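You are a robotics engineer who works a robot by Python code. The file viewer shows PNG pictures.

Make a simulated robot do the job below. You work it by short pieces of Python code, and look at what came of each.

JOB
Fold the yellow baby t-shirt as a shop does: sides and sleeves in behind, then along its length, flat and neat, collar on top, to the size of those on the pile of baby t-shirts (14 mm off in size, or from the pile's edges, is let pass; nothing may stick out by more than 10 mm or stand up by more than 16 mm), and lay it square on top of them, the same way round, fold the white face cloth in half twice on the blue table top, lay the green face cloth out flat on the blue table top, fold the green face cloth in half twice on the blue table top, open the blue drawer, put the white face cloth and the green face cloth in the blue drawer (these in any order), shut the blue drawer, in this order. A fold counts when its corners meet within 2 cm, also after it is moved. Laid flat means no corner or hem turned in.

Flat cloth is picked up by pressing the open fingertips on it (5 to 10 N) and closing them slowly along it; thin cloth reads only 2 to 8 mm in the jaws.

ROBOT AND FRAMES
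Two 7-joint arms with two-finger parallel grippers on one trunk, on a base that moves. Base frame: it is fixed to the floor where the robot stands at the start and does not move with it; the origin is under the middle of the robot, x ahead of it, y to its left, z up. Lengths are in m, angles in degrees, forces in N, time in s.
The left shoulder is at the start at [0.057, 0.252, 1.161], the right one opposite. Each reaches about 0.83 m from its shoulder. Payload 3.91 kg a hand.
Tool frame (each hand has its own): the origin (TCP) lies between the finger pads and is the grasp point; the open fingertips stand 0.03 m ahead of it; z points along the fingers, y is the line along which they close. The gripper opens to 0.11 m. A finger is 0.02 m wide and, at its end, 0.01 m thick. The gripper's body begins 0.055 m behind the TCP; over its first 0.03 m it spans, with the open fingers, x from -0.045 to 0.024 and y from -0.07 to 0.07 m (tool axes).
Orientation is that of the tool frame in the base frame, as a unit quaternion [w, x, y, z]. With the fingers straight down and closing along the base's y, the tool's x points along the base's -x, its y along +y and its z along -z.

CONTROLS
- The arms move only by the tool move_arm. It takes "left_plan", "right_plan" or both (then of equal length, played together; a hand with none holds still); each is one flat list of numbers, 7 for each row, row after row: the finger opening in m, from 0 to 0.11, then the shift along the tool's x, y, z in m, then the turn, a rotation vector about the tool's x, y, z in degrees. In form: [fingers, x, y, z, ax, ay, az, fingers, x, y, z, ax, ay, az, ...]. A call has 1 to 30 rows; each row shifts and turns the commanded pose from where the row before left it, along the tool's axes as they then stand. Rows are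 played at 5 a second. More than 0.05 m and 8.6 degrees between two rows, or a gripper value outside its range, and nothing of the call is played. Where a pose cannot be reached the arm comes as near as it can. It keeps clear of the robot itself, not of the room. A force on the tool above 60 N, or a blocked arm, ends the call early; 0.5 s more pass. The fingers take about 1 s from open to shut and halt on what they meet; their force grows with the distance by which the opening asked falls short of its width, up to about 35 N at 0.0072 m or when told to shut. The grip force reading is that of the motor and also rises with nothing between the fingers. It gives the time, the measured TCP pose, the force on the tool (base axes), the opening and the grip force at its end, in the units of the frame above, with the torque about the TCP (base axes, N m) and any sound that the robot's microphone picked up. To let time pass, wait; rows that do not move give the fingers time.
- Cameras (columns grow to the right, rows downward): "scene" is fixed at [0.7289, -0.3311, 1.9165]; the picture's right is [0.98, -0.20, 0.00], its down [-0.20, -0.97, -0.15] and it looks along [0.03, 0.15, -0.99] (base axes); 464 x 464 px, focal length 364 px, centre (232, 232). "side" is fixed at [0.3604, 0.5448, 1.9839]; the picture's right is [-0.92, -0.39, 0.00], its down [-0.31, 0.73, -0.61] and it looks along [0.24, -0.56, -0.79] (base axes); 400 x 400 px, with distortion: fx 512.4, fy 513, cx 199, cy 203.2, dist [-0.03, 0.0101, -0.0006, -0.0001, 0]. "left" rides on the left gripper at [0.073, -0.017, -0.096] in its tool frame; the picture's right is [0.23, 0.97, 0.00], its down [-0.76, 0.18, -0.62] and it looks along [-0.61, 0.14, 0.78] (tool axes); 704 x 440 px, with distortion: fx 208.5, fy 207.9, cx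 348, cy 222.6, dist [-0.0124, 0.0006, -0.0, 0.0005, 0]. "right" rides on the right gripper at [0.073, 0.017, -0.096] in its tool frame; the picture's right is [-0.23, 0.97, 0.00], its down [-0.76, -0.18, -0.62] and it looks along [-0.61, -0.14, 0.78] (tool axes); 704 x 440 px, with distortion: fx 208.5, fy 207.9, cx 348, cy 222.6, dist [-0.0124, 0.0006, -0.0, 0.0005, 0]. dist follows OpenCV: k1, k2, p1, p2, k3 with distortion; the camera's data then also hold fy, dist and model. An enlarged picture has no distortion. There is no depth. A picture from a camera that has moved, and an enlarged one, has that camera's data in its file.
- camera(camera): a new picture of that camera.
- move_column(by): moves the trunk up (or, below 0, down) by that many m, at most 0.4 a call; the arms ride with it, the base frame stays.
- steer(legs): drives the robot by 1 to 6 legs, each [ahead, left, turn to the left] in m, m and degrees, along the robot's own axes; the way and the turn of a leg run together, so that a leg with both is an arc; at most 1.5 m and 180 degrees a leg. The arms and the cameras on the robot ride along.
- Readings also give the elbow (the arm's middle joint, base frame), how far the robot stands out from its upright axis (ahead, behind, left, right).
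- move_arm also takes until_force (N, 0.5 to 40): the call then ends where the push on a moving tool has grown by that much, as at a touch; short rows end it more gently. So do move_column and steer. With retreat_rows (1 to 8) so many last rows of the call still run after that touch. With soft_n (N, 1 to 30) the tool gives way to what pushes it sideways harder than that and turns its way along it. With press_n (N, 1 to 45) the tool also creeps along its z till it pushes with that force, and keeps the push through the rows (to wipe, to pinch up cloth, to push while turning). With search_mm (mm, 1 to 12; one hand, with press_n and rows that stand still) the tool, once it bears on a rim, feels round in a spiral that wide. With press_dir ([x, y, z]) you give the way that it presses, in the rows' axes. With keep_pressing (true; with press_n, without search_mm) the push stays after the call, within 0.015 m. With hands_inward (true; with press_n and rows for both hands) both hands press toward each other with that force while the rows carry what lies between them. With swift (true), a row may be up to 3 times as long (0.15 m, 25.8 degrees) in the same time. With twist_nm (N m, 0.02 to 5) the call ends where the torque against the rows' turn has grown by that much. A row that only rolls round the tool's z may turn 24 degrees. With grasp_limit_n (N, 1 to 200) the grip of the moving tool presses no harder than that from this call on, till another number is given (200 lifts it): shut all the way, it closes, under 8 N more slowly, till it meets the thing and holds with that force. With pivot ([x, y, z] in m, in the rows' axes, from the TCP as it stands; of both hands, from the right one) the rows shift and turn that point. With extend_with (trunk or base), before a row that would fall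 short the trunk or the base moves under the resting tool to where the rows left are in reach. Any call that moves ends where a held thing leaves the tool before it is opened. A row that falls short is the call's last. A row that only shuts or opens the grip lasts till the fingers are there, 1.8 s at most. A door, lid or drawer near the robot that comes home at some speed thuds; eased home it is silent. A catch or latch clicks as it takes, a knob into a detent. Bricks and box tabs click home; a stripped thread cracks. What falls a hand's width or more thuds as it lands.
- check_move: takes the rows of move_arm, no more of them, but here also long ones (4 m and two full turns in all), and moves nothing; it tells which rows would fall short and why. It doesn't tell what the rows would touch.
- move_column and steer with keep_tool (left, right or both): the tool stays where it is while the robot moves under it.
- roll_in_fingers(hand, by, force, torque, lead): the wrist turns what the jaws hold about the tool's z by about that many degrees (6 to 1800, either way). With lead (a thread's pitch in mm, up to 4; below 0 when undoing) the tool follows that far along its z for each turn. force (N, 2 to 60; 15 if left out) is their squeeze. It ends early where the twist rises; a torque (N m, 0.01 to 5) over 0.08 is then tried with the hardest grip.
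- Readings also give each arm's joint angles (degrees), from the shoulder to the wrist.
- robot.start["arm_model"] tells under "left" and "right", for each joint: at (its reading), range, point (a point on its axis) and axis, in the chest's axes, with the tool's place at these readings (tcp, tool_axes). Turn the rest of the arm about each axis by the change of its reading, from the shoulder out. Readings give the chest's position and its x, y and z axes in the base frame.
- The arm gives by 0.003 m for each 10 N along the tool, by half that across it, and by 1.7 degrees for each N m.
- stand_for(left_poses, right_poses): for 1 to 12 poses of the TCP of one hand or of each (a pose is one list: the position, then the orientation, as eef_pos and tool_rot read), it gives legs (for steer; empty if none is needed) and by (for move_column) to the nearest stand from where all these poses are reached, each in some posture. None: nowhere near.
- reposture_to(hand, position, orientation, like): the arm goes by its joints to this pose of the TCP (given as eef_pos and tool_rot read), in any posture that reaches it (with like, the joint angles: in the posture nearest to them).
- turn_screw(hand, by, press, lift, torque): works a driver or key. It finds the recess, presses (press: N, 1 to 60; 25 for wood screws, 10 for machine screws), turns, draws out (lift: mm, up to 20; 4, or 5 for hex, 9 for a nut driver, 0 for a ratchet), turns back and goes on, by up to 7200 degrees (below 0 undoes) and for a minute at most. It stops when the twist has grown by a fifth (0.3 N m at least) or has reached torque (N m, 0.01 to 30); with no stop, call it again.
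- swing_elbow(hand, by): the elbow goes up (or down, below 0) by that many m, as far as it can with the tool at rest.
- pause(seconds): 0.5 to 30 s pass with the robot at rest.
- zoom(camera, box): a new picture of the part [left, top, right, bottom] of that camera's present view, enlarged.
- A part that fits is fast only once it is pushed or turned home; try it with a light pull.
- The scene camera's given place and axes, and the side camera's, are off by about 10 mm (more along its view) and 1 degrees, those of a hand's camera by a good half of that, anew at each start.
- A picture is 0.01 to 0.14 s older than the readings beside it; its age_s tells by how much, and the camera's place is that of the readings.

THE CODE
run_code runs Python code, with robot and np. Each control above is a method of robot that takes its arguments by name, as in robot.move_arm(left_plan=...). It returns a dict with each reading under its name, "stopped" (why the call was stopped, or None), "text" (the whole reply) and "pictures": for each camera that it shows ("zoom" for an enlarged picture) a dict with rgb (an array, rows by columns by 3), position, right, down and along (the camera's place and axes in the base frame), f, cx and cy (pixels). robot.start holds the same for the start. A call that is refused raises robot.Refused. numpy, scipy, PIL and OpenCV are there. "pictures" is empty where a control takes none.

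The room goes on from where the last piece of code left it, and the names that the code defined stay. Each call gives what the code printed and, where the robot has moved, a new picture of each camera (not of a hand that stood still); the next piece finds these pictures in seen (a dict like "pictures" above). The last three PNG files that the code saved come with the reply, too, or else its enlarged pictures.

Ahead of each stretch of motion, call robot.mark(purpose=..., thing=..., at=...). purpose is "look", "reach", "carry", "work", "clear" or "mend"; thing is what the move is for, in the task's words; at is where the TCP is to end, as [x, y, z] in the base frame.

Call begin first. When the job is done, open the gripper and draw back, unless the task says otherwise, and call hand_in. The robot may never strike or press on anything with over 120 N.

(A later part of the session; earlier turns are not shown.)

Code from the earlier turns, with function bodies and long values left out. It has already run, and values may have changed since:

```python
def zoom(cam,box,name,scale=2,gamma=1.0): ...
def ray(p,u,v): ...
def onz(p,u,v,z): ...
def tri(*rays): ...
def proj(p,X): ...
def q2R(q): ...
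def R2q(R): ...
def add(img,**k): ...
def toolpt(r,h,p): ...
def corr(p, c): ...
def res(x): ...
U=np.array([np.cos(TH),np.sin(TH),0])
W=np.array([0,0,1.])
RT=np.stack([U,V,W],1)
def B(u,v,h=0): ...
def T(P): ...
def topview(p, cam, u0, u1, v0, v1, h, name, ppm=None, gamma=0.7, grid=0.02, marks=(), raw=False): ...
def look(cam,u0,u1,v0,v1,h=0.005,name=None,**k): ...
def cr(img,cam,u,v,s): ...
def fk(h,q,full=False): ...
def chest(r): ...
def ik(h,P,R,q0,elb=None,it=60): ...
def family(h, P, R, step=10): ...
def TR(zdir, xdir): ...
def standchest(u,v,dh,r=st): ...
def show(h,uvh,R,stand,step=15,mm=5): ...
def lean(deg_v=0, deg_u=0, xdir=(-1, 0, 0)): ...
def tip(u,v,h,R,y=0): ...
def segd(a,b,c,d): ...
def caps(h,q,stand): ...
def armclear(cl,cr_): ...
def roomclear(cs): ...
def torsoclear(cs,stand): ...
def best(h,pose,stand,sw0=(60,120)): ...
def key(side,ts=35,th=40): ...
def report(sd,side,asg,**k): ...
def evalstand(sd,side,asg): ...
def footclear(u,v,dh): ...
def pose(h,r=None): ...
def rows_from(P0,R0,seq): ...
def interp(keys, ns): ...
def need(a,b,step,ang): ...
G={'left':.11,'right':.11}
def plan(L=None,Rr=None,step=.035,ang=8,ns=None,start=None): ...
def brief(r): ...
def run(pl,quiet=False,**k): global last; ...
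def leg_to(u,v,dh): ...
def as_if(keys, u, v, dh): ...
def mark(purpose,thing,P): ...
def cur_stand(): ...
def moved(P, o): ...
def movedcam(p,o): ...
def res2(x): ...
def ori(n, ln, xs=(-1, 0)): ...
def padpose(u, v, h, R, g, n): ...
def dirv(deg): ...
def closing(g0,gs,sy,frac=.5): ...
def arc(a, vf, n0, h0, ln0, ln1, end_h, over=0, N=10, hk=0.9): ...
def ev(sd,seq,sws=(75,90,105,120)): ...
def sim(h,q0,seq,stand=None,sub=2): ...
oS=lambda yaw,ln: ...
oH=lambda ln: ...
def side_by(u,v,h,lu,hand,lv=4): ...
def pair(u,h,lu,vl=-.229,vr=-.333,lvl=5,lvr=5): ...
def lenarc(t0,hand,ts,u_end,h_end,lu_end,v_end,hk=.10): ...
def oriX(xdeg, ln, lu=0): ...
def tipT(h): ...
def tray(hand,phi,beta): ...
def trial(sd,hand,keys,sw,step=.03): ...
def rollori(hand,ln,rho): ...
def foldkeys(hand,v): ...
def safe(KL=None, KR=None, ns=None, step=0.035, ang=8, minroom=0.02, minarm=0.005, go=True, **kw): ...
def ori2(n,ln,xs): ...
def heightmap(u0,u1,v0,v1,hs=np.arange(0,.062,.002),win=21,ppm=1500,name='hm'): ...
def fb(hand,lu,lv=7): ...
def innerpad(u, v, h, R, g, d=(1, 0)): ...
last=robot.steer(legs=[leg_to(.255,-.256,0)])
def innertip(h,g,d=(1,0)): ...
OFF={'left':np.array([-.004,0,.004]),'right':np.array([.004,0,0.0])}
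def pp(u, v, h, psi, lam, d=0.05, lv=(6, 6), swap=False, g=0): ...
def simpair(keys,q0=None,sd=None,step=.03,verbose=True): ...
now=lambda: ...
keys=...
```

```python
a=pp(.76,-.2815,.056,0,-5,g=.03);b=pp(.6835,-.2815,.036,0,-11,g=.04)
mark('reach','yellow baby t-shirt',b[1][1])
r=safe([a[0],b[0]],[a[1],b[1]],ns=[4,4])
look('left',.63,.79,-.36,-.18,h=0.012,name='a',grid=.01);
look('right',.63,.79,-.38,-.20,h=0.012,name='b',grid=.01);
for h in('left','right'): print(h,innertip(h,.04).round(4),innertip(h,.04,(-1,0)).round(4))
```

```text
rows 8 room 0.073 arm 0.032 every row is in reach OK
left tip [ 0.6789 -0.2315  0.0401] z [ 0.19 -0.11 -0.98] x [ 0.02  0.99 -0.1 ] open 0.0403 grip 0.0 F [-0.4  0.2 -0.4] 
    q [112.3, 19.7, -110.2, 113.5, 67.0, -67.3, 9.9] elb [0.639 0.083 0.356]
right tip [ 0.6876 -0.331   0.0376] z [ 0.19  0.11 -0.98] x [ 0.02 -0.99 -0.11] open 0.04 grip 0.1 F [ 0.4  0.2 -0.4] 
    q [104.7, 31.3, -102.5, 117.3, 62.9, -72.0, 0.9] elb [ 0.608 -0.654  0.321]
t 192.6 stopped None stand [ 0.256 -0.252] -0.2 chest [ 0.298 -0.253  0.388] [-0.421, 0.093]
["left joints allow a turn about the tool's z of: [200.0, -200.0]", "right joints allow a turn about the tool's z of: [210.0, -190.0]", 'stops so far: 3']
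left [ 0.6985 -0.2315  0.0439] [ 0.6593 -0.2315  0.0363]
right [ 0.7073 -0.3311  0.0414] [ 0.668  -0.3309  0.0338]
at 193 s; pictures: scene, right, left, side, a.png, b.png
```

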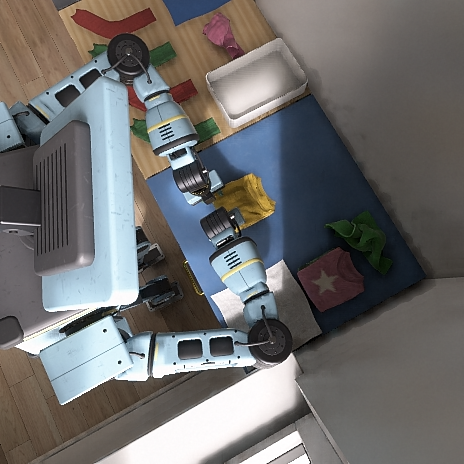

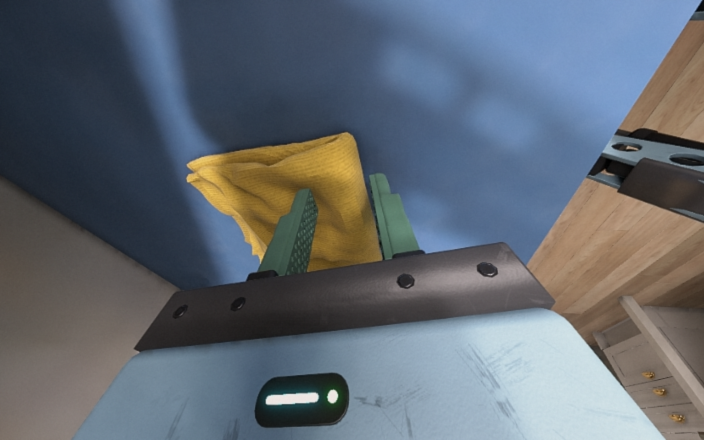

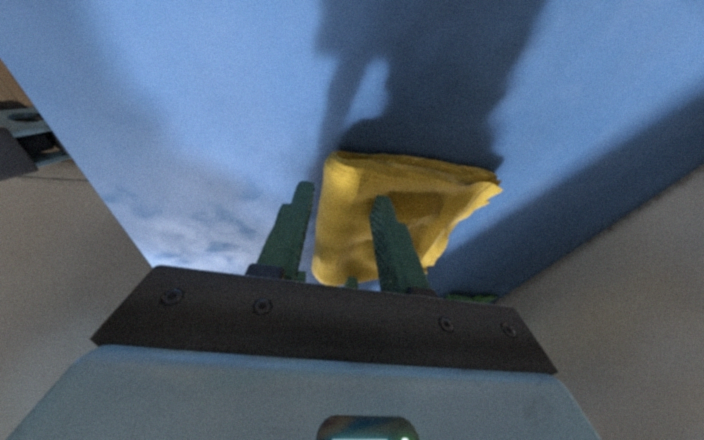

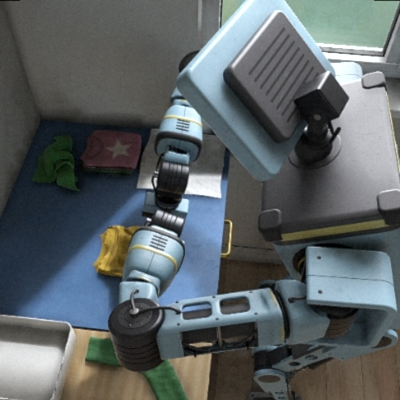

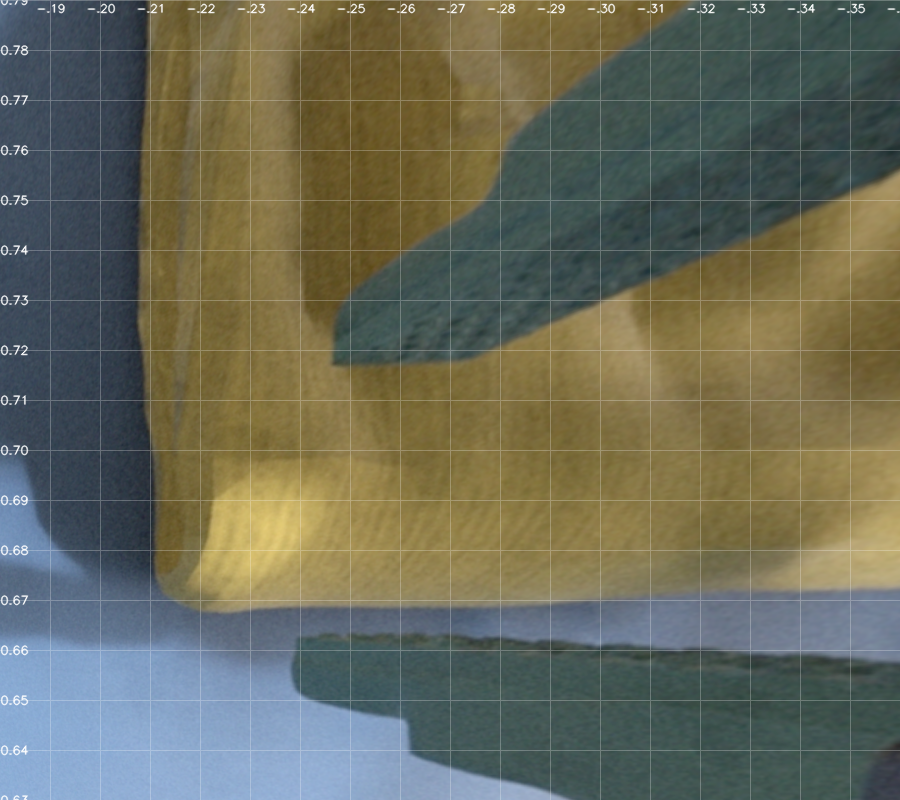

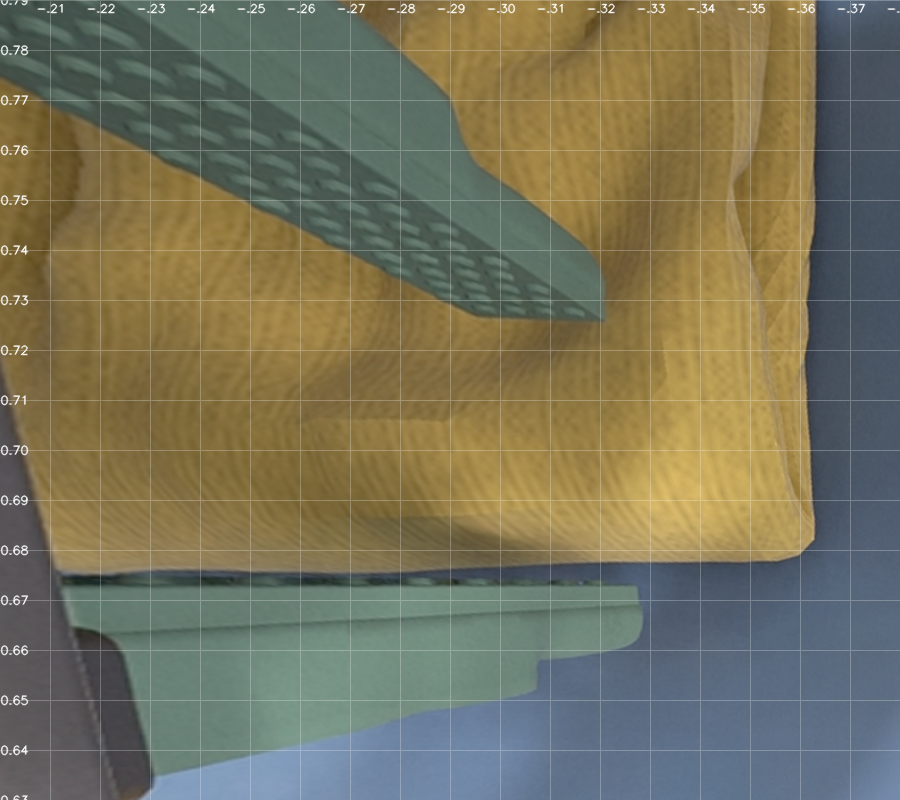

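```python
b=pp(.6850,-.2850,.013,0,-10,g=.04)
mark('reach','yellow baby t-shirt',b[1][1])
r=safe([b[0]],[b[1]],ns=[3])
rows=[.04,0,0,.002,0,0,0]*2+[.04,0,0,0,0,0,0]*5
r=run(dict(left_plan=rows,right_plan=rows),press_n=6)
for h in('left','right'): print(h,innertip(h,.04).round(4),innertip(h,.04,(-1,0)).round(4))
zoom('left',[250,110,520,300],'a',scale=1);zoom('right',[170,100,440,290],'b',scale=1);
```

```text
rows 3 room 0.068 arm 0.035 every row is in reach OK
left tip [ 0.6816 -0.2345  0.0163] z [ 0.18 -0.1  -0.98] x [ 0.02  0.99 -0.1 ] open 0.0403 grip 0.1 F [-0.6  0.1 -0.1] 
    q [109.7, 18.4, -111.3, 110.3, 65.4, -66.0, 9.0] elb [0.639 0.077 0.341]
right tip [ 0.6883 -0.3354  0.0129] z [ 0.17  0.1  -0.98] x [ 0.02 -1.   -0.09] open 0.04 grip 0.0 F [0.2 0.2 0.2] 
    q [102.4, 30.7, -103.8, 114.5, 61.8, -70.8, -0.8] elb [ 0.607 -0.651  0.309]
t 193.6 stopped None stand [ 0.256 -0.252] -0.2 chest [ 0.298 -0.253  0.388] [-0.421, 0.093]
["left joints allow a turn about the tool's z of: [200.0, -230.0]", "right joints allow a turn about the tool's z of: [220.0, -190.0]", 'stops so far: 3']
left tip [ 0.6832 -0.2358  0.0101] z [ 0.18 -0.1  -0.98] x [ 0.02  1.   -0.1 ] open 0.0403 grip 0.0 F [-0.6  1.   5.2] 
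    q [108.9, 18.0, -111.5, 109.1, 64.9, -65.6, 8.7] elb [0.639 0.073 0.336]
right tip [ 0.6899 -0.3349  0.0063] z [ 0.17  0.09 -0.98] x [ 0.02 -1.   -0.09] open 0.0398 grip 0.0 F [-0.3 -1.3  5.5] 
    q [101.7, 30.3, -104.0, 113.5, 61.1, -70.4, -1.1] elb [ 0.607 -0.649  0.305]
t 195.1 stopped None stand [ 0.256 -0.252] -0.2 chest [ 0.297 -0.253  0.388] [-0.421, 0.093]
["left joints allow a turn about the tool's z of: [200.0, -230.0]", "right joints allow a turn about the tool's z of: [240.0, -190.0]", 'stops so far: 3']
left [ 0.7029 -0.2358  0.0137] [ 0.6635 -0.2358  0.0065]
right [ 0.7096 -0.3348  0.0097] [ 0.6702 -0.3349  0.0028]
at 195 s; pictures: scene, right, left, side, a.png, b.png
```

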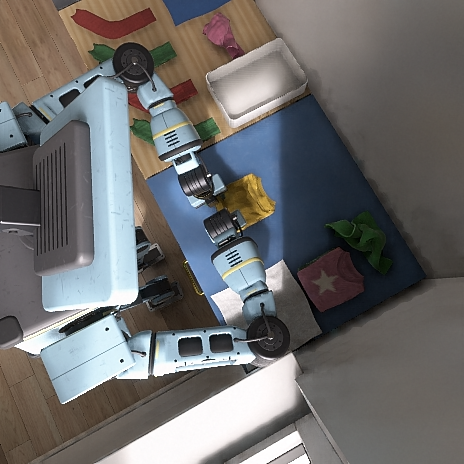

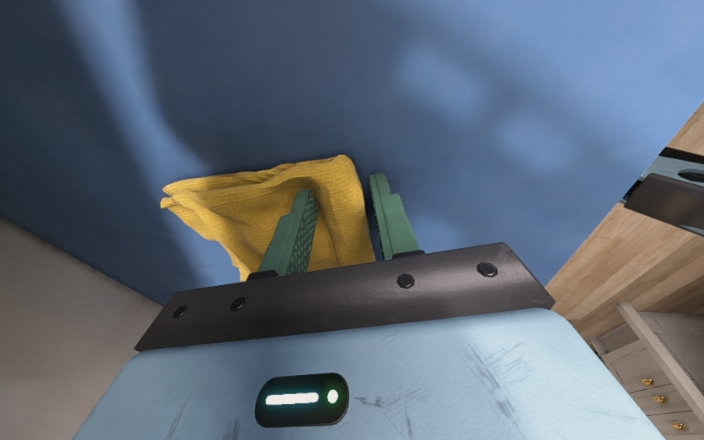

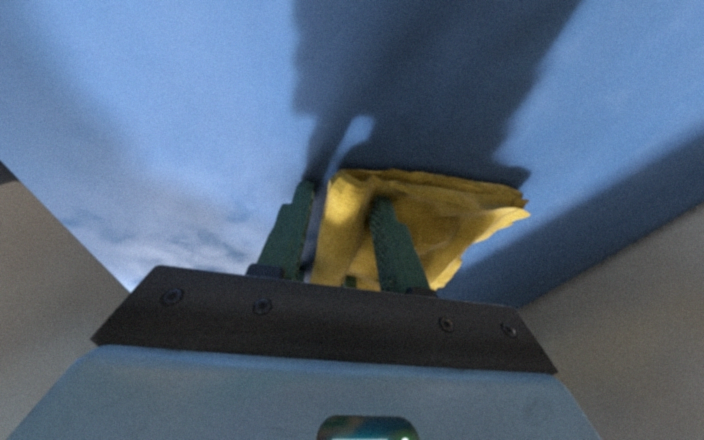

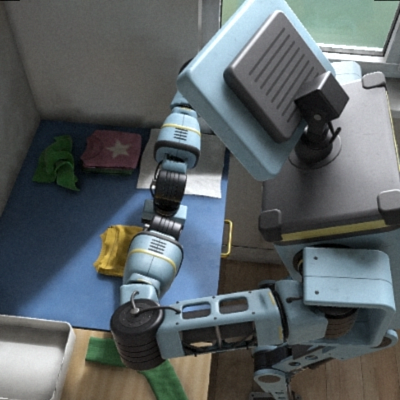

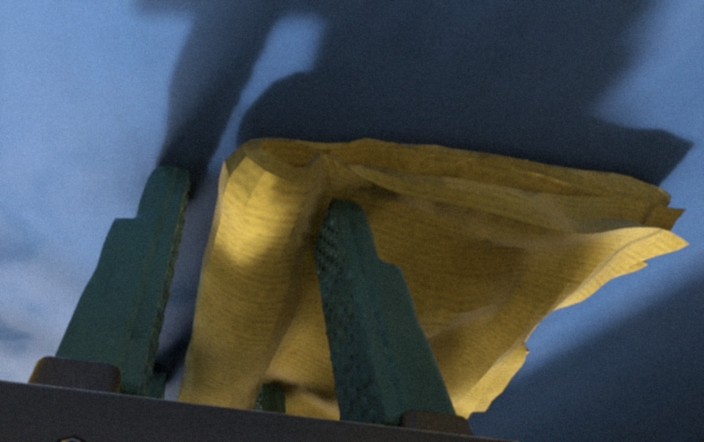

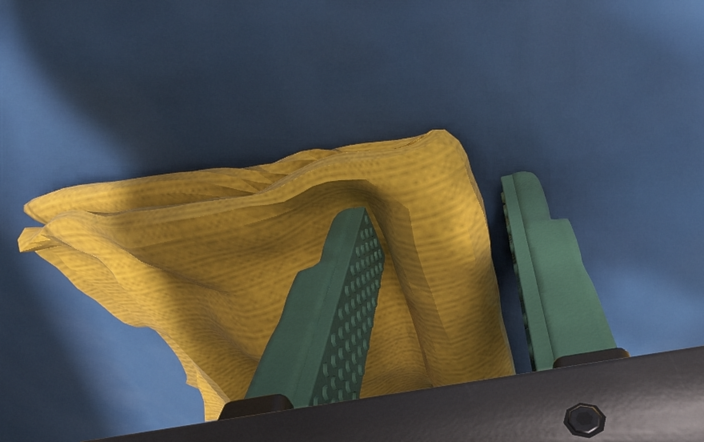

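```python
def closerows(h,g0,gs,d,comp=.7,frac=.5):
    # close with the pad on the d side standing still and the other pad sliding along the table
    P,R=pose(h);dv=RT@np.array([d[0],d[1],0.]);y=R[:,1]*np.sign(R[:,1]@dv);out=[];g=g0
    for g1 in gs:
        dg=max(0,g-max(g1,.007));s=y*dg*frac-np.array([0,0,1.])*dg*max(0,y[2])*comp
        out+=[g1,*[float(a) for a in R.T@s],0,0,0];g=g1
    return out
gs=[.036,.032,.028,.024,.020,.016,.0115,.007,0,0]
mark('reach','yellow baby t-shirt',pose('right')[0]+.016*U)
r=run({h+'_plan':closerows(h,.04,gs,(1,0)) for h in('left','right')},press_n=6)
zoom('left',[250,110,520,300],'a',scale=1);zoom('right',[170,100,440,290],'b',scale=1);
```

```text
left tip [ 0.6981 -0.236   0.0109] z [ 0.17 -0.11 -0.98] x [ 0.02  0.99 -0.11] open 0.0087 grip 9.1 F [-1.5 -0.6  5.1] 
    q [108.7, 18.3, -110.7, 106.4, 66.6, -64.6, 5.2] elb [0.639 0.076 0.336]
right tip [ 0.7042 -0.3333  0.0088] z [ 0.17  0.1  -0.98] x [ 0.02 -0.99 -0.1 ] open 0.0076 grip 29.4 F [-0.3  1.2  4.7] 
    q [101.9, 30.0, -103.2, 110.9, 62.5, -69.6, -3.8] elb [ 0.608 -0.647  0.306]
t 202.3 stopped None stand [ 0.256 -0.252] -0.2 chest [ 0.297 -0.253  0.388] [-0.421, 0.093]
["left joints allow a turn about the tool's z of: [190.0, -230.0]", "right joints allow a turn about the tool's z of: [240.0, -180.0]", 'stops so far: 3']
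at 202 s; pictures: scene, right, left, side, a.png, b.png
```

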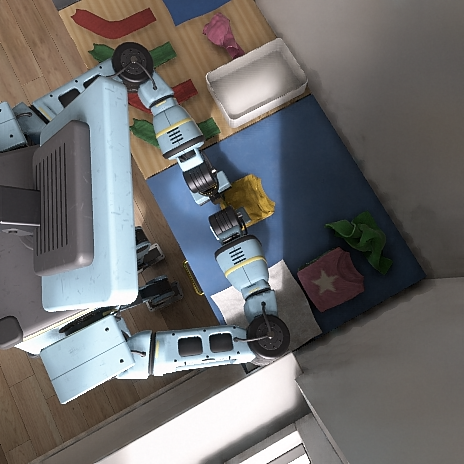

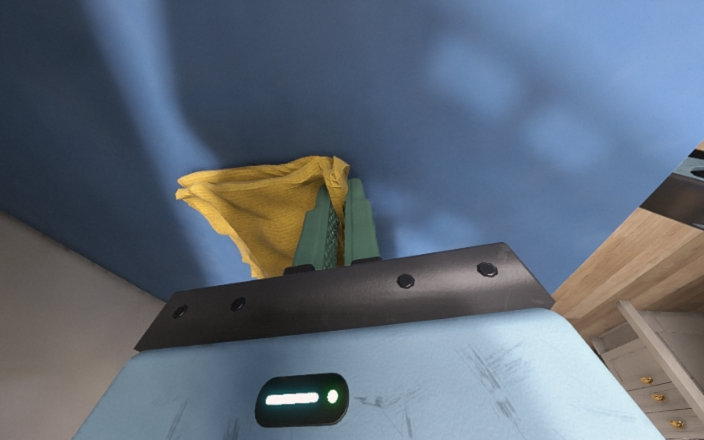

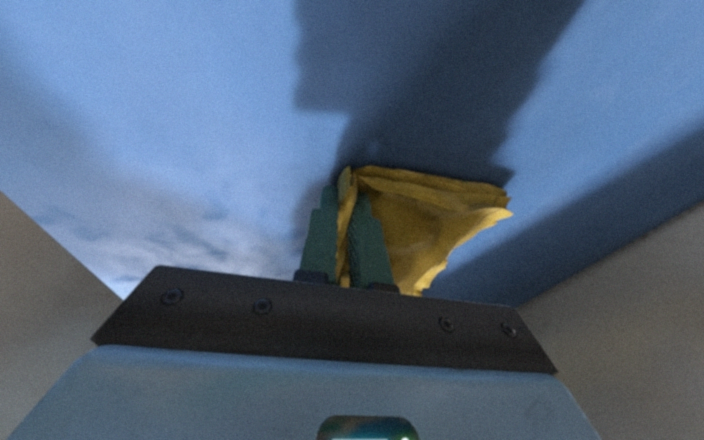

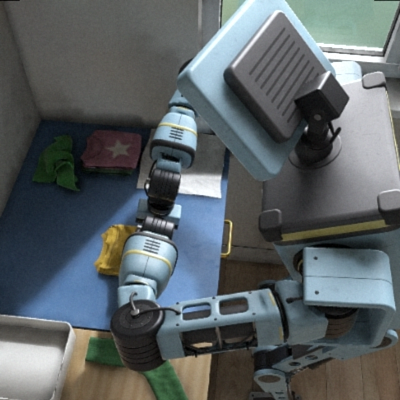

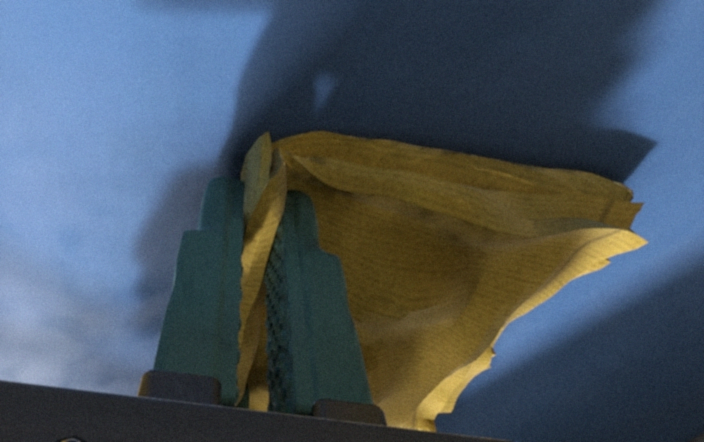

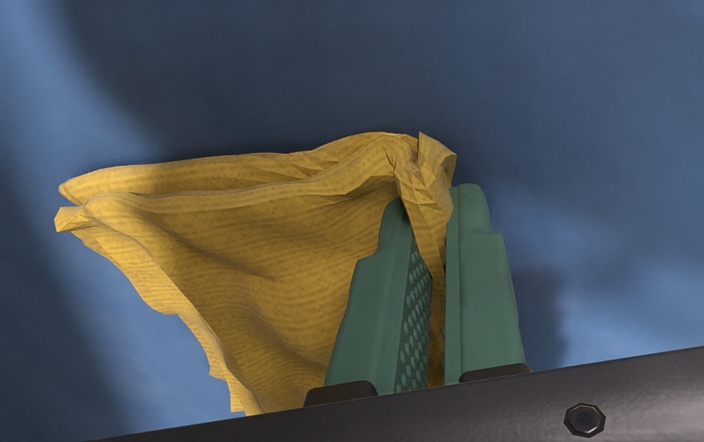

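```python
D=.049
k=[pp(.712,-.285,.05,0,-9,d=D),pp(.745,-.29,.13,0,-3,d=D),pp(.75,-.31,.185,8,0,d=D)]
mark('carry','yellow baby t-shirt',k[-1][1][1])
r=safe([x[0] for x in k],[x[1] for x in k],ns=[4,5,4])
zoom('left',[200,0,520,300],'a',scale=1);zoom('right',[170,0,490,300],'b',scale=1);zoom('side',[60,130,220,290],'c',scale=2);
```

```text
rows 13 room 0.072 arm 0.033 every row is in reach OK
left tip [ 0.7402 -0.2613  0.1863] z [ 0.02 -0.1  -0.99] x [-0.14  0.99 -0.1 ] open 0.0084 grip 7.4 F [ 0.1  0.1 -0.4] 
    q [122.6, 14.8, -96.0, 93.1, 98.0, -80.0, -4.4] elb [0.643 0.053 0.424]
right tip [ 0.763  -0.3594  0.1827] z [-0.02  0.1  -0.99] x [ 0.14 -0.99 -0.1 ] open 0.0073 grip 28.4 F [-0.4  0.3 -0.3] 
    q [116.6, 30.7, -89.2, 97.0, 95.4, -86.8, -31.8] elb [ 0.615 -0.651  0.392]
t 205.4 stopped None stand [ 0.256 -0.252] -0.2 chest [ 0.297 -0.253  0.388] [-0.421, 0.093]
["left joints allow a turn about the tool's z of: [160.0, -180.0]", "right joints allow a turn about the tool's z of: [200.0, -140.0]", 'stops so far: 3']
at 206 s; pictures: scene, right, left, side, a.png, b.png, c.png
```

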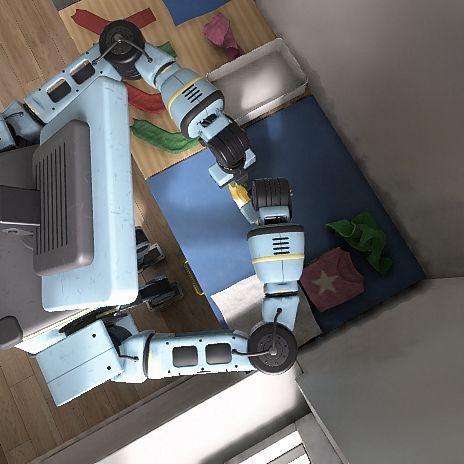

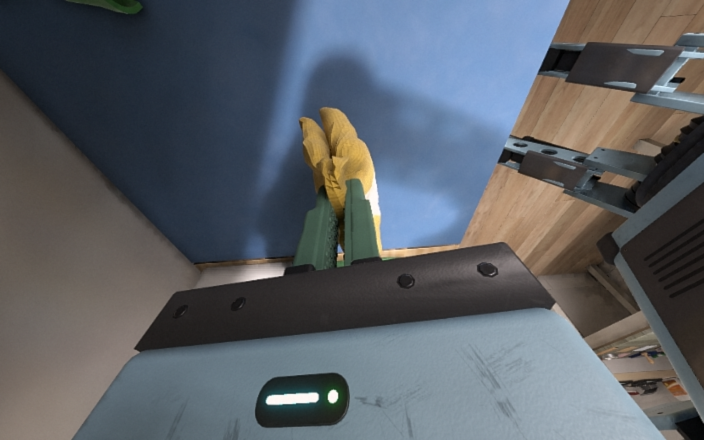

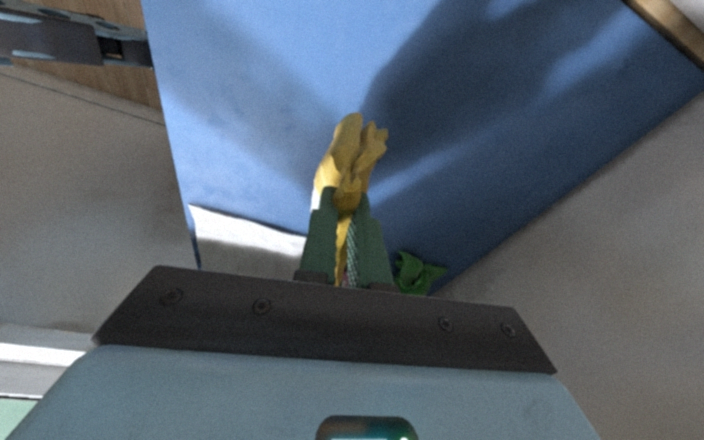

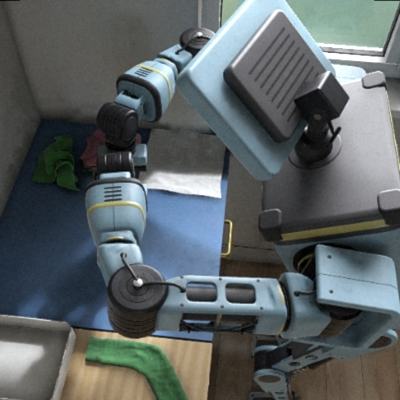

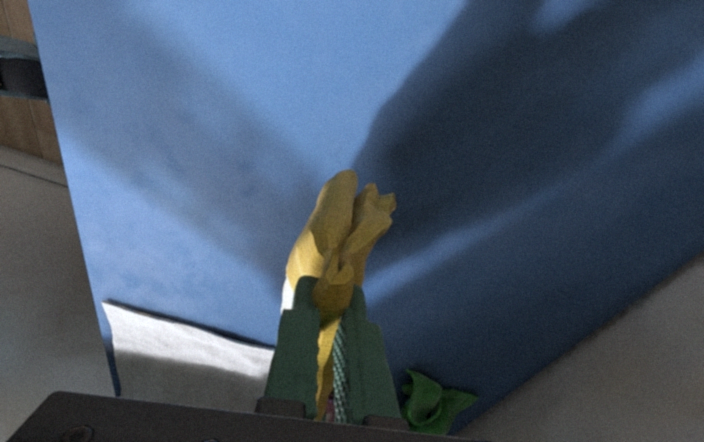

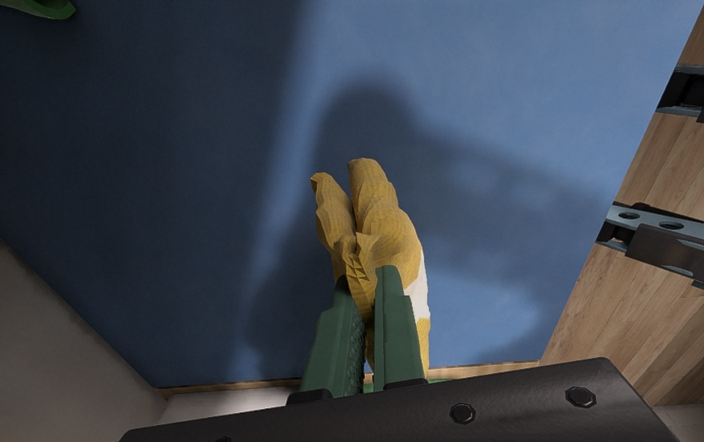

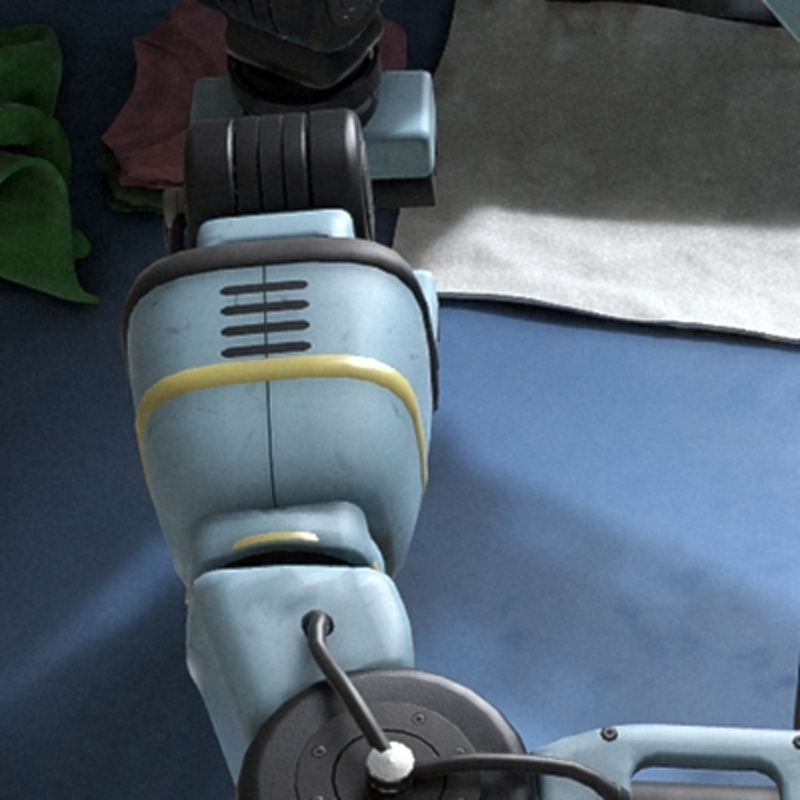

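```python
keys=[now(),pp(.75,-.385,.185,45,0,d=D),pp(.74,-.44,.175,85,3,d=D),pp(.74,-.41,.14,90,8,d=D),pp(.74,-.33,.09,90,16,d=D),pp(.74,-.275,.045,90,22,d=D),pp(.74,-.24,.016,90,25,d=D)]
q1=simpair(keys)
print('regrasp')
k2=[keys[-1],pp(.74,-.22,.08,90,15,d=D),pp(.72,-.22,.09,45,5,d=.07),pp(.72,-.22,.09,0,0,d=.07),pp(.72,-.22,.09,-45,-5,d=.07),pp(.74,-.24,.05,-90,-10,d=D),pp(.74,-.24,.01,-90,-10,d=D),pp(.74,-.29,.19,-90,0,d=D),pp(.76,-.33,.22,-45,0,d=D)]
q2=simpair(k2,q1)
```

```text
1 n 5 err 0.000 0.000 arm 0.036 room 0.058 torso 0.039 [125   0 -97  87  97 -79  41] [116  35 -88  90  97 -92 -80]
2 n 6 err 0.000 0.000 arm 0.021 room 0.059 torso -0.002 [125 -15 -99  74  98 -78  84] [ 116   33  -90   87   95  -97 -121]
3 n 2 err 0.000 0.000 arm 0.020 room 0.075 torso 0.008 [ 123   -8 -102   84   93  -70   93] [ 114   26  -93   84   91  -96 -122]
4 n 4 err 0.000 0.000 arm 0.021 room 0.116 torso 0.032 [ 118   10 -107  103   83  -58   97] [ 110    8  -98   70   87  -97 -117]
5 n 3 err 0.000 0.000 arm 0.021 room 0.111 torso 0.034 [ 113   21 -112  110   74  -48   95] [ 106   -8 -102   51   84  -98 -119]
6 n 2 err 0.000 0.000 arm 0.007 room 0.079 torso 0.003 [ 110   28 -114  111   70  -42   91] [ 100  -22 -106   27   82  -97 -128]
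regrasp
1 n 3 err 0.000 0.000 arm 0.011 room 0.110 torso 0.010 [ 121   27 -112  115   80  -55   92] [ 108  -12  -98   46   87  -97 -121]
2 n 6 err 0.000 0.000 arm 0.030 room 0.154 torso 0.027 [ 126   30 -115  118   89  -61   41] [106  10 -91  74  90 -89 -71]
3 n 6 err 0.000 0.000 arm 0.075 room 0.109 torso 0.082 [ 125   31 -114  108   94  -63  -15] [105  23 -91 100  82 -82 -13]
4 n 6 err 0.000 0.000 arm 0.064 room 0.109 torso 0.095 [ 121   26 -110   95   99  -65  -69] [104  18 -92 111  71 -89  48]
5 n 6 err 0.000 0.000 arm 0.017 room 0.123 torso 0.067 [ 112   13 -106   76  102  -68 -121] [ 99   5 -92  93  68 -97  88]
6 n 2 err 0.000 0.000 arm 0.017 room 0.083 torso 0.067 [ 108   12 -107   72  100  -65 -123] [ 96   5 -95  90  65 -93  87]
7 n 7 err 0.000 0.000 arm 0.013 room 0.092 torso 0.041 [ 125    0 -101   65  110  -87 -117] [ 108   20  -78  110   81 -101   88]
8 n 6 err 0.000 0.000 arm 0.022 room 0.064 torso 0.040 [ 129    2 -103   67  114  -83  -73] [109  33 -74 109  87 -99  30]
at 206 s; pictures: none, as the robot has not moved
```

```python
k=[pp(.745,-.39,.185,47,0,d=D),pp(.735,-.447,.178,88,2,d=D),pp(.735,-.425,.145,90,7,d=D),pp(.735,-.345,.095,90,14,d=D),pp(.735,-.295,.05,90,19,d=D),pp(.735,-.265,.016,90,20,d=D)]
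simpair([now()]+k)
mark('work','yellow baby t-shirt',k[-1][1][1])
r=safe([x[0] for x in k],[x[1] for x in k],ns=[6,6,3,6,4,4])
zoom('left',[200,60,540,300],'a',scale=1);zoom('right',[170,60,510,300],'b',scale=1);look('scene',.61,.87,-.47,-.21,h=0.02,name='c');
```

```text
1 n 5 err 0.000 0.000 arm 0.035 room 0.056 torso 0.036 [125  -1 -98  87  97 -79  45] [116  35 -88  91  97 -92 -81]
2 n 6 err 0.000 0.000 arm 0.017 room 0.056 torso -0.009 [126 -18 -99  71  99 -79  87] [ 116   35  -89   88   95  -97 -124]
3 n 2 err 0.000 0.000 arm 0.018 room 0.066 torso -0.000 [ 123  -11 -102   81   94  -72   93] [ 114   29  -93   86   91  -96 -122]
4 n 4 err 0.000 0.000 arm 0.021 room 0.097 torso 0.023 [ 119    6 -107  101   84  -60   98] [ 111   12  -97   75   87  -96 -117]
5 n 3 err 0.000 0.000 arm 0.025 room 0.118 torso 0.051 [ 115   16 -112  108   75  -51   98] [ 106   -1 -101   61   84  -96 -117]
6 n 2 err 0.000 0.000 arm 0.021 room 0.083 torso 0.033 [ 112   21 -115  109   70  -47   97] [ 102   -9 -103   49   83  -94 -120]
rows 29 room 0.056 arm 0.017 left hand would fall short: row 11, 12 (row 11: the arm would meet the robot's body; short by 0.006 m and 3.0 degrees; another posture of the arm reaches the last pose; with extend_with the robot looks for a place from which the rows are in reach) NOT MOVED
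{'left': array([ 112.,   21., -115.,  109.,   70.,  -47.,   97.]), 'right': array([ 102.,   -9., -103.,   49.,   83.,  -94., -120.])}
at 207 s; pictures: scene, side, a.png, b.png, c.png
```

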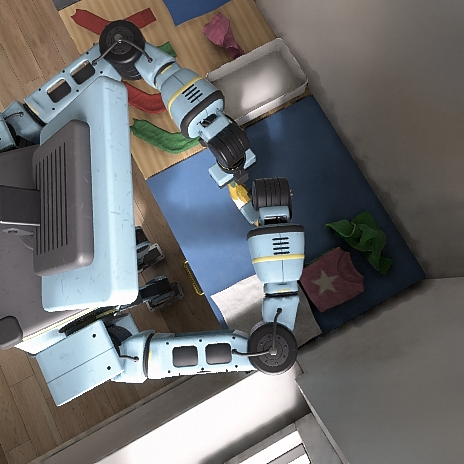

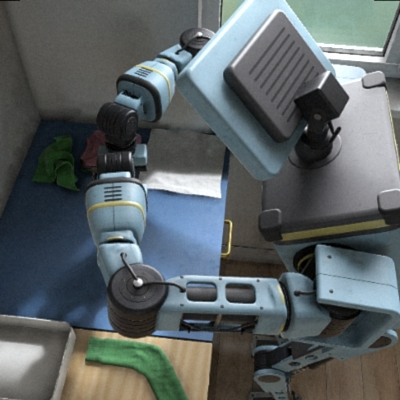

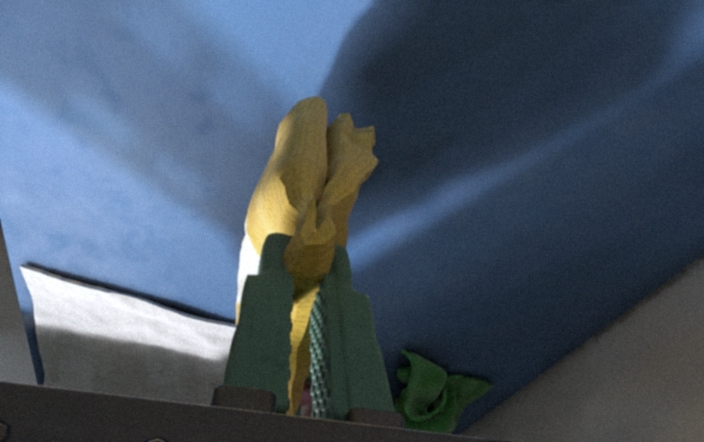

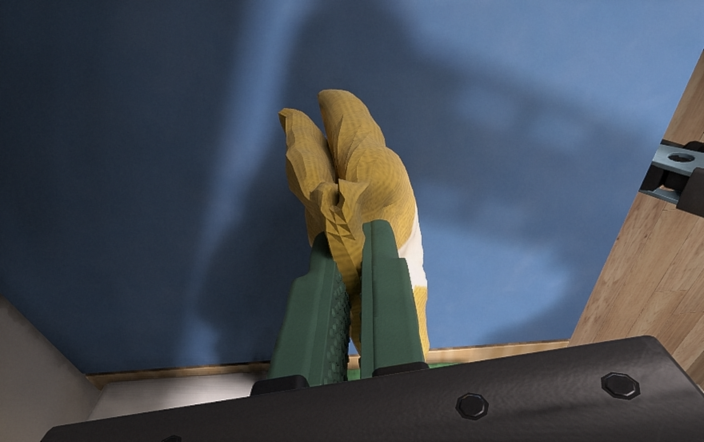

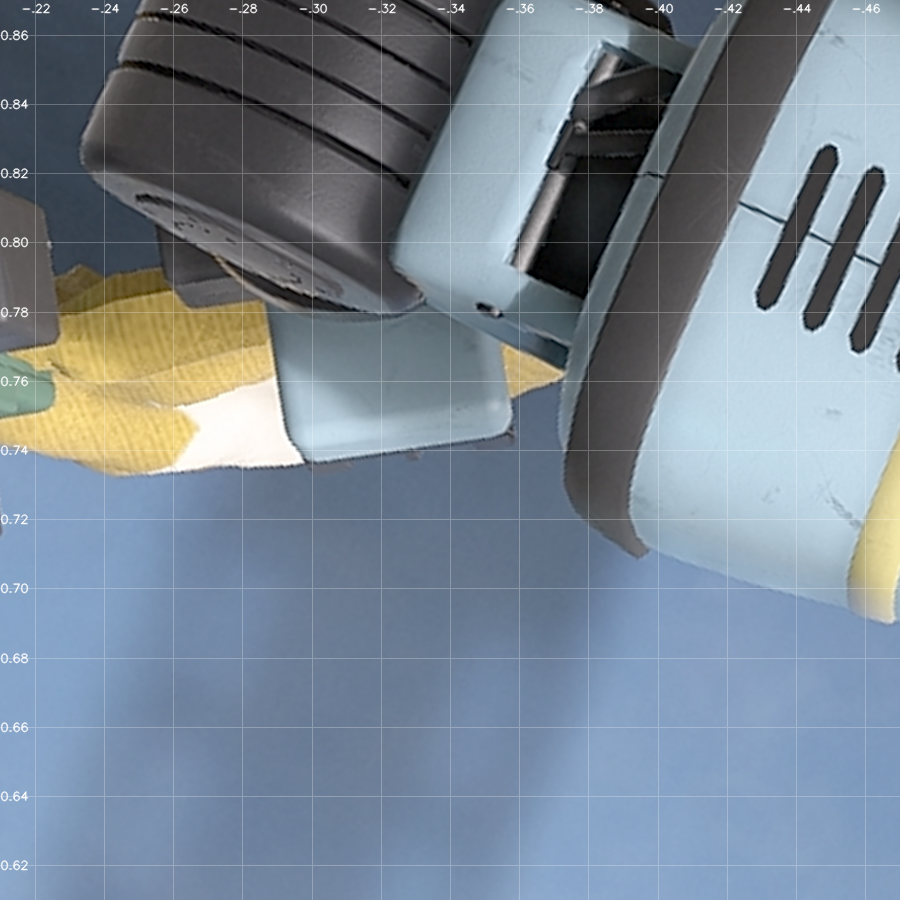

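```python
k=[pp(.755,-.385,.182,47,1,d=D),pp(.752,-.438,.172,88,5,d=D),pp(.75,-.415,.142,90,9,d=D),pp(.745,-.338,.095,90,14,d=D),pp(.742,-.29,.05,90,18,d=D),pp(.74,-.26,.016,90,19,d=D)]
simpair([now()]+k)
mark('work','yellow baby t-shirt',k[-1][1][1])
r=safe([x[0] for x in k],[x[1] for x in k],ns=[6,6,3,6,4,4])
if r: zoom('left',[200,60,540,300],'a',scale=1);zoom('right',[170,60,510,300],'b',scale=1);look('scene',.61,.87,-.47,-.21,h=0.02,name='c');
```

```text
1 n 5 err 0.000 0.000 arm 0.035 room 0.064 torso 0.040 [125   0 -98  86  97 -78  42] [116  33 -89  87  97 -92 -83]
2 n 6 err 0.000 0.000 arm 0.015 room 0.066 torso 0.001 [125 -15 -99  73  97 -76  85] [ 116   30  -91   82   94  -98 -125]
3 n 2 err 0.000 0.000 arm 0.016 room 0.085 torso 0.009 [ 122   -8 -102   82   93  -70   91] [ 114   25  -94   81   90  -97 -124]
4 n 4 err 0.000 0.000 arm 0.019 room 0.116 torso 0.030 [ 119    7 -107  100   85  -60   96] [ 111   10  -97   71   87  -96 -118]
5 n 3 err 0.000 0.000 arm 0.023 room 0.119 torso 0.048 [ 115   17 -111  107   76  -52   96] [ 106   -2 -101   58   85  -95 -119]
6 n 2 err 0.000 0.000 arm 0.019 room 0.084 torso 0.031 [ 112   21 -114  108   71  -48   95] [ 102  -10 -102   46   83  -93 -121]
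rows 29 room 0.064 arm 0.015 every row is in reach OK
left tip [ 0.6864 -0.2616  0.0202] z [ 0.09 -0.33 -0.94] x [-1.   -0.03 -0.09] open 0.0081 grip 6.8 F [ 0.1 -0.6  0.2] 
    q [107.2, 22.5, -108.9, 107.8, 70.2, -52.7, 92.8] elb [0.632 0.099 0.33 ]
right tip [ 0.7927 -0.26    0.0154] z [-0.1  -0.33 -0.94] x [ 1.   -0.03 -0.09] open 0.0073 grip 27.0 F [-0.8 -0.7  1.2] 
    q [101.7, -9.8, -101.3, 46.1, 81.6, -94.1, -121.3] elb [ 0.628 -0.421  0.303]
t 213.3 stopped None stand [ 0.256 -0.252] -0.2 chest [ 0.297 -0.253  0.388] [-0.421, 0.093]
["left joints allow a turn about the tool's z of: [280.0, -130.0]", "right joints allow a turn about the tool's z of: [290.0, -50.0]", 'stops so far: 3']
at 213 s; pictures: scene, right, left, side, a.png, b.png, c.png
```

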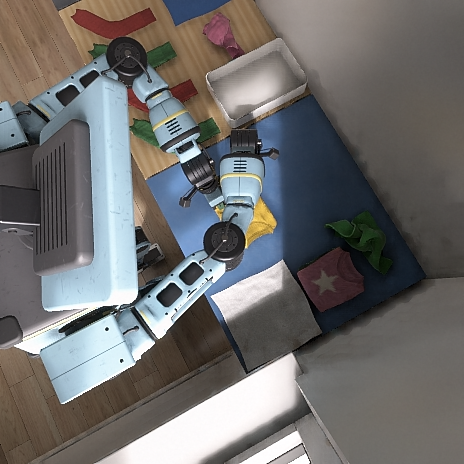

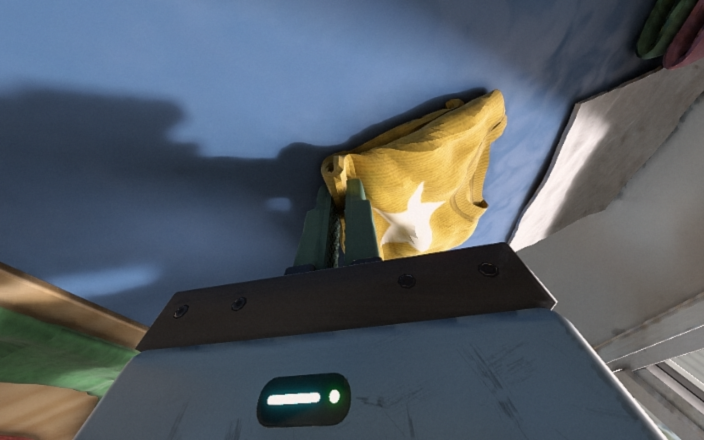

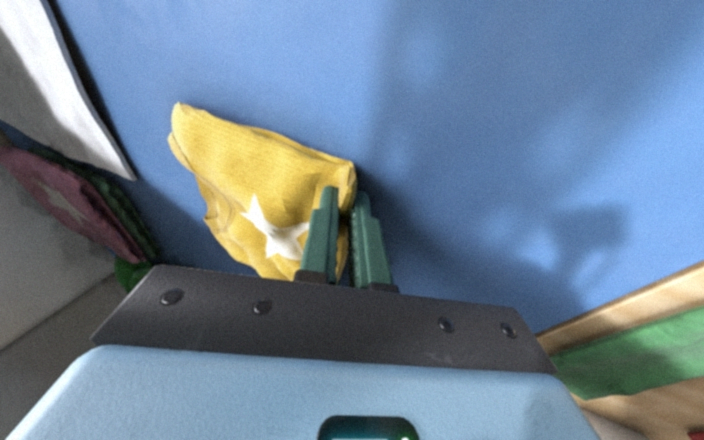

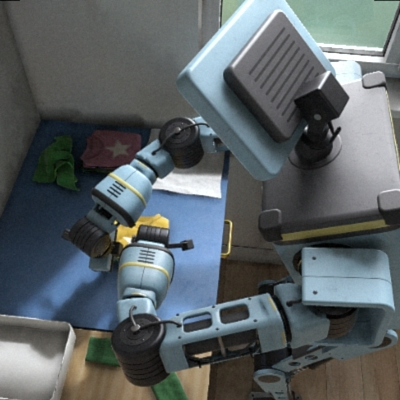

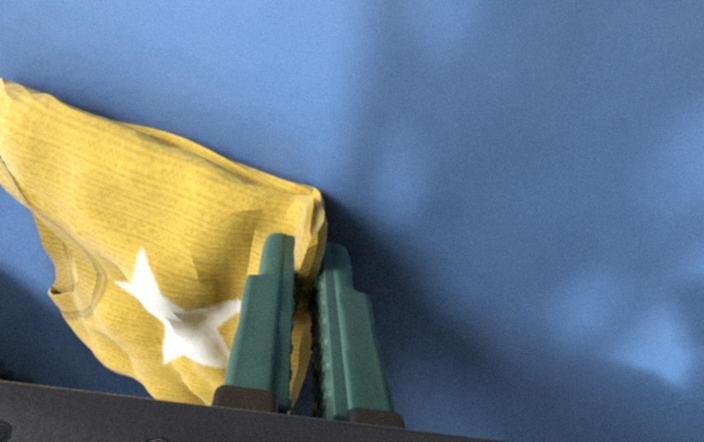

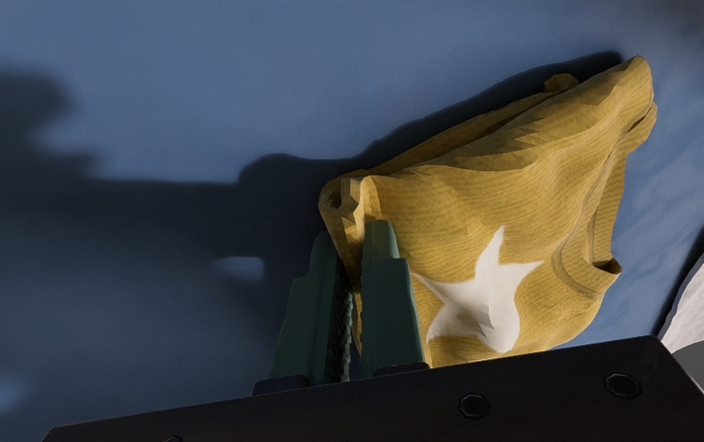

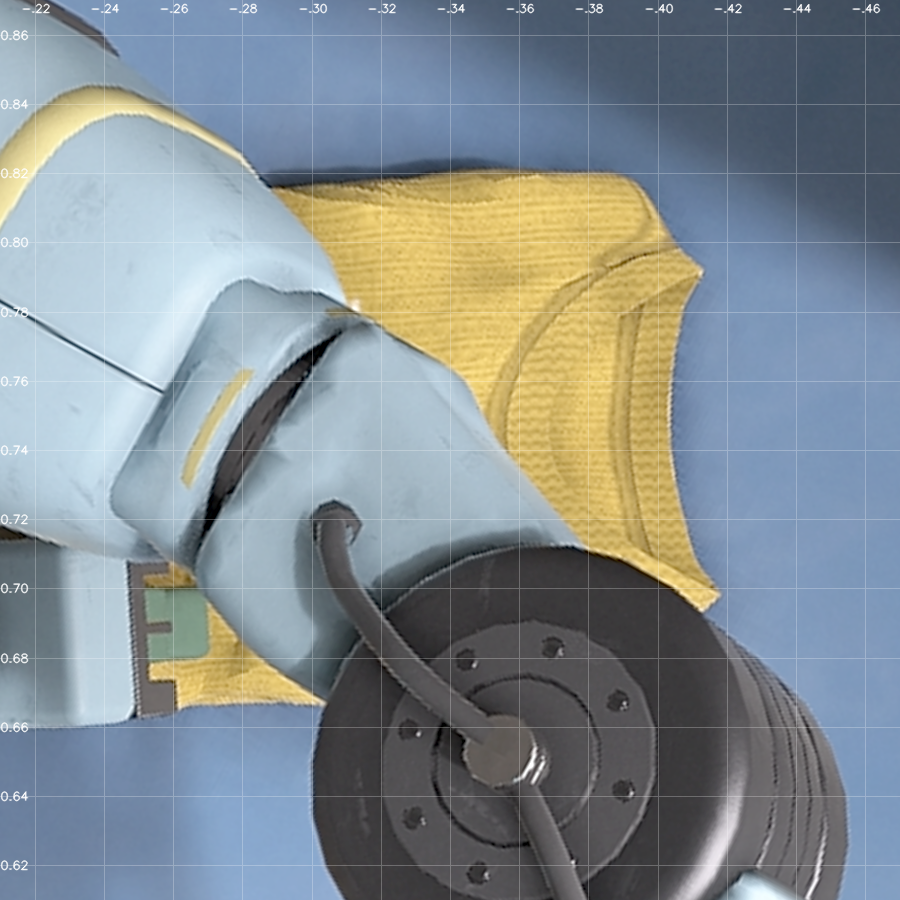

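```python
k=[pp(.74,-.252,.019,90,17,d=D,g=.024),pp(.74,-.242,.024,90,13,d=D,g=.04),pp(.74,-.222,.036,90,8,d=D,g=.04),pp(.735,-.215,.075,75,4,d=.055,g=.04),pp(.725,-.22,.09,30,0,d=.075,g=.04),pp(.72,-.225,.09,-10,0,d=.085,g=.04)]
simpair([now()]+k)
mark('clear','yellow baby t-shirt',k[-1][1][1])
r=safe([x[0] for x in k],[x[1] for x in k],ns=[3,3,3,3,6,6])
if r: look('scene',.61,.87,-.47,-.21,h=0.02,name='c');look('side',.61,.87,-.47,-.21,h=0.02,name='b');look('right',.61,.87,-.47,-.21,h=0.02,name='a');
```

```text
1 n 1 err 0.000 0.000 arm 0.019 room 0.088 torso 0.031 [ 108   23 -109  109   70  -55   93] [ 102  -10 -100   46   82  -93 -121]
2 n 1 err 0.000 0.000 arm 0.021 room 0.095 torso 0.035 [ 110   22 -110  109   72  -58   93] [ 102   -8  -98   49   83  -91 -121]
3 n 1 err 0.000 0.000 arm 0.022 room 0.109 torso 0.035 [ 113   22 -111  110   75  -63   93] [ 103   -7  -96   50   85  -89 -121]
4 n 2 err 0.000 0.000 arm 0.039 room 0.132 torso 0.042 [ 119   25 -110  115   81  -66   77] [ 105   -1  -91   60   87  -90 -104]
5 n 6 err 0.000 0.000 arm 0.055 room 0.125 torso 0.057 [ 123   32 -112  117   86  -66   25] [104  18 -88  86  85 -84 -52]
6 n 5 err 0.000 0.000 arm 0.095 room 0.087 torso 0.099 [ 121   32 -111  104   95  -67  -30] [102  26 -88 106  79 -84  -1]
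rows 24 room 0.085 arm 0.017 every row is in reach OK
left tip [ 0.7303 -0.1405  0.0944] z [-0.01 -0.11 -0.99] x [ 0.17  0.98 -0.11] open 0.0398 grip 0.0 F [-0.1 -0.5 -0.2] 
    q [122.0, 32.0, -111.2, 105.1, 94.6, -66.2, -29.3] elb [0.613 0.15  0.408]
right tip [ 0.7097 -0.3096  0.0905] z [ 0.02  0.11 -0.99] x [-0.18 -0.98 -0.11] open 0.0403 grip 0.0 F [ 0.3 -0.2 -0.1] 
    q [104.8, 26.7, -90.7, 105.9, 80.7, -81.4, -0.5] elb [ 0.621 -0.629  0.327]
t 218.7 stopped None stand [ 0.256 -0.252] -0.2 chest [ 0.297 -0.253  0.388] [-0.421, 0.093]
["left joints allow a turn about the tool's z of: [140.0, -200.0]", "right joints allow a turn about the tool's z of: [180.0, -170.0]", 'stops so far: 3']
at 219 s; pictures: scene, right, left, side, c.png, b.png, a.png
```

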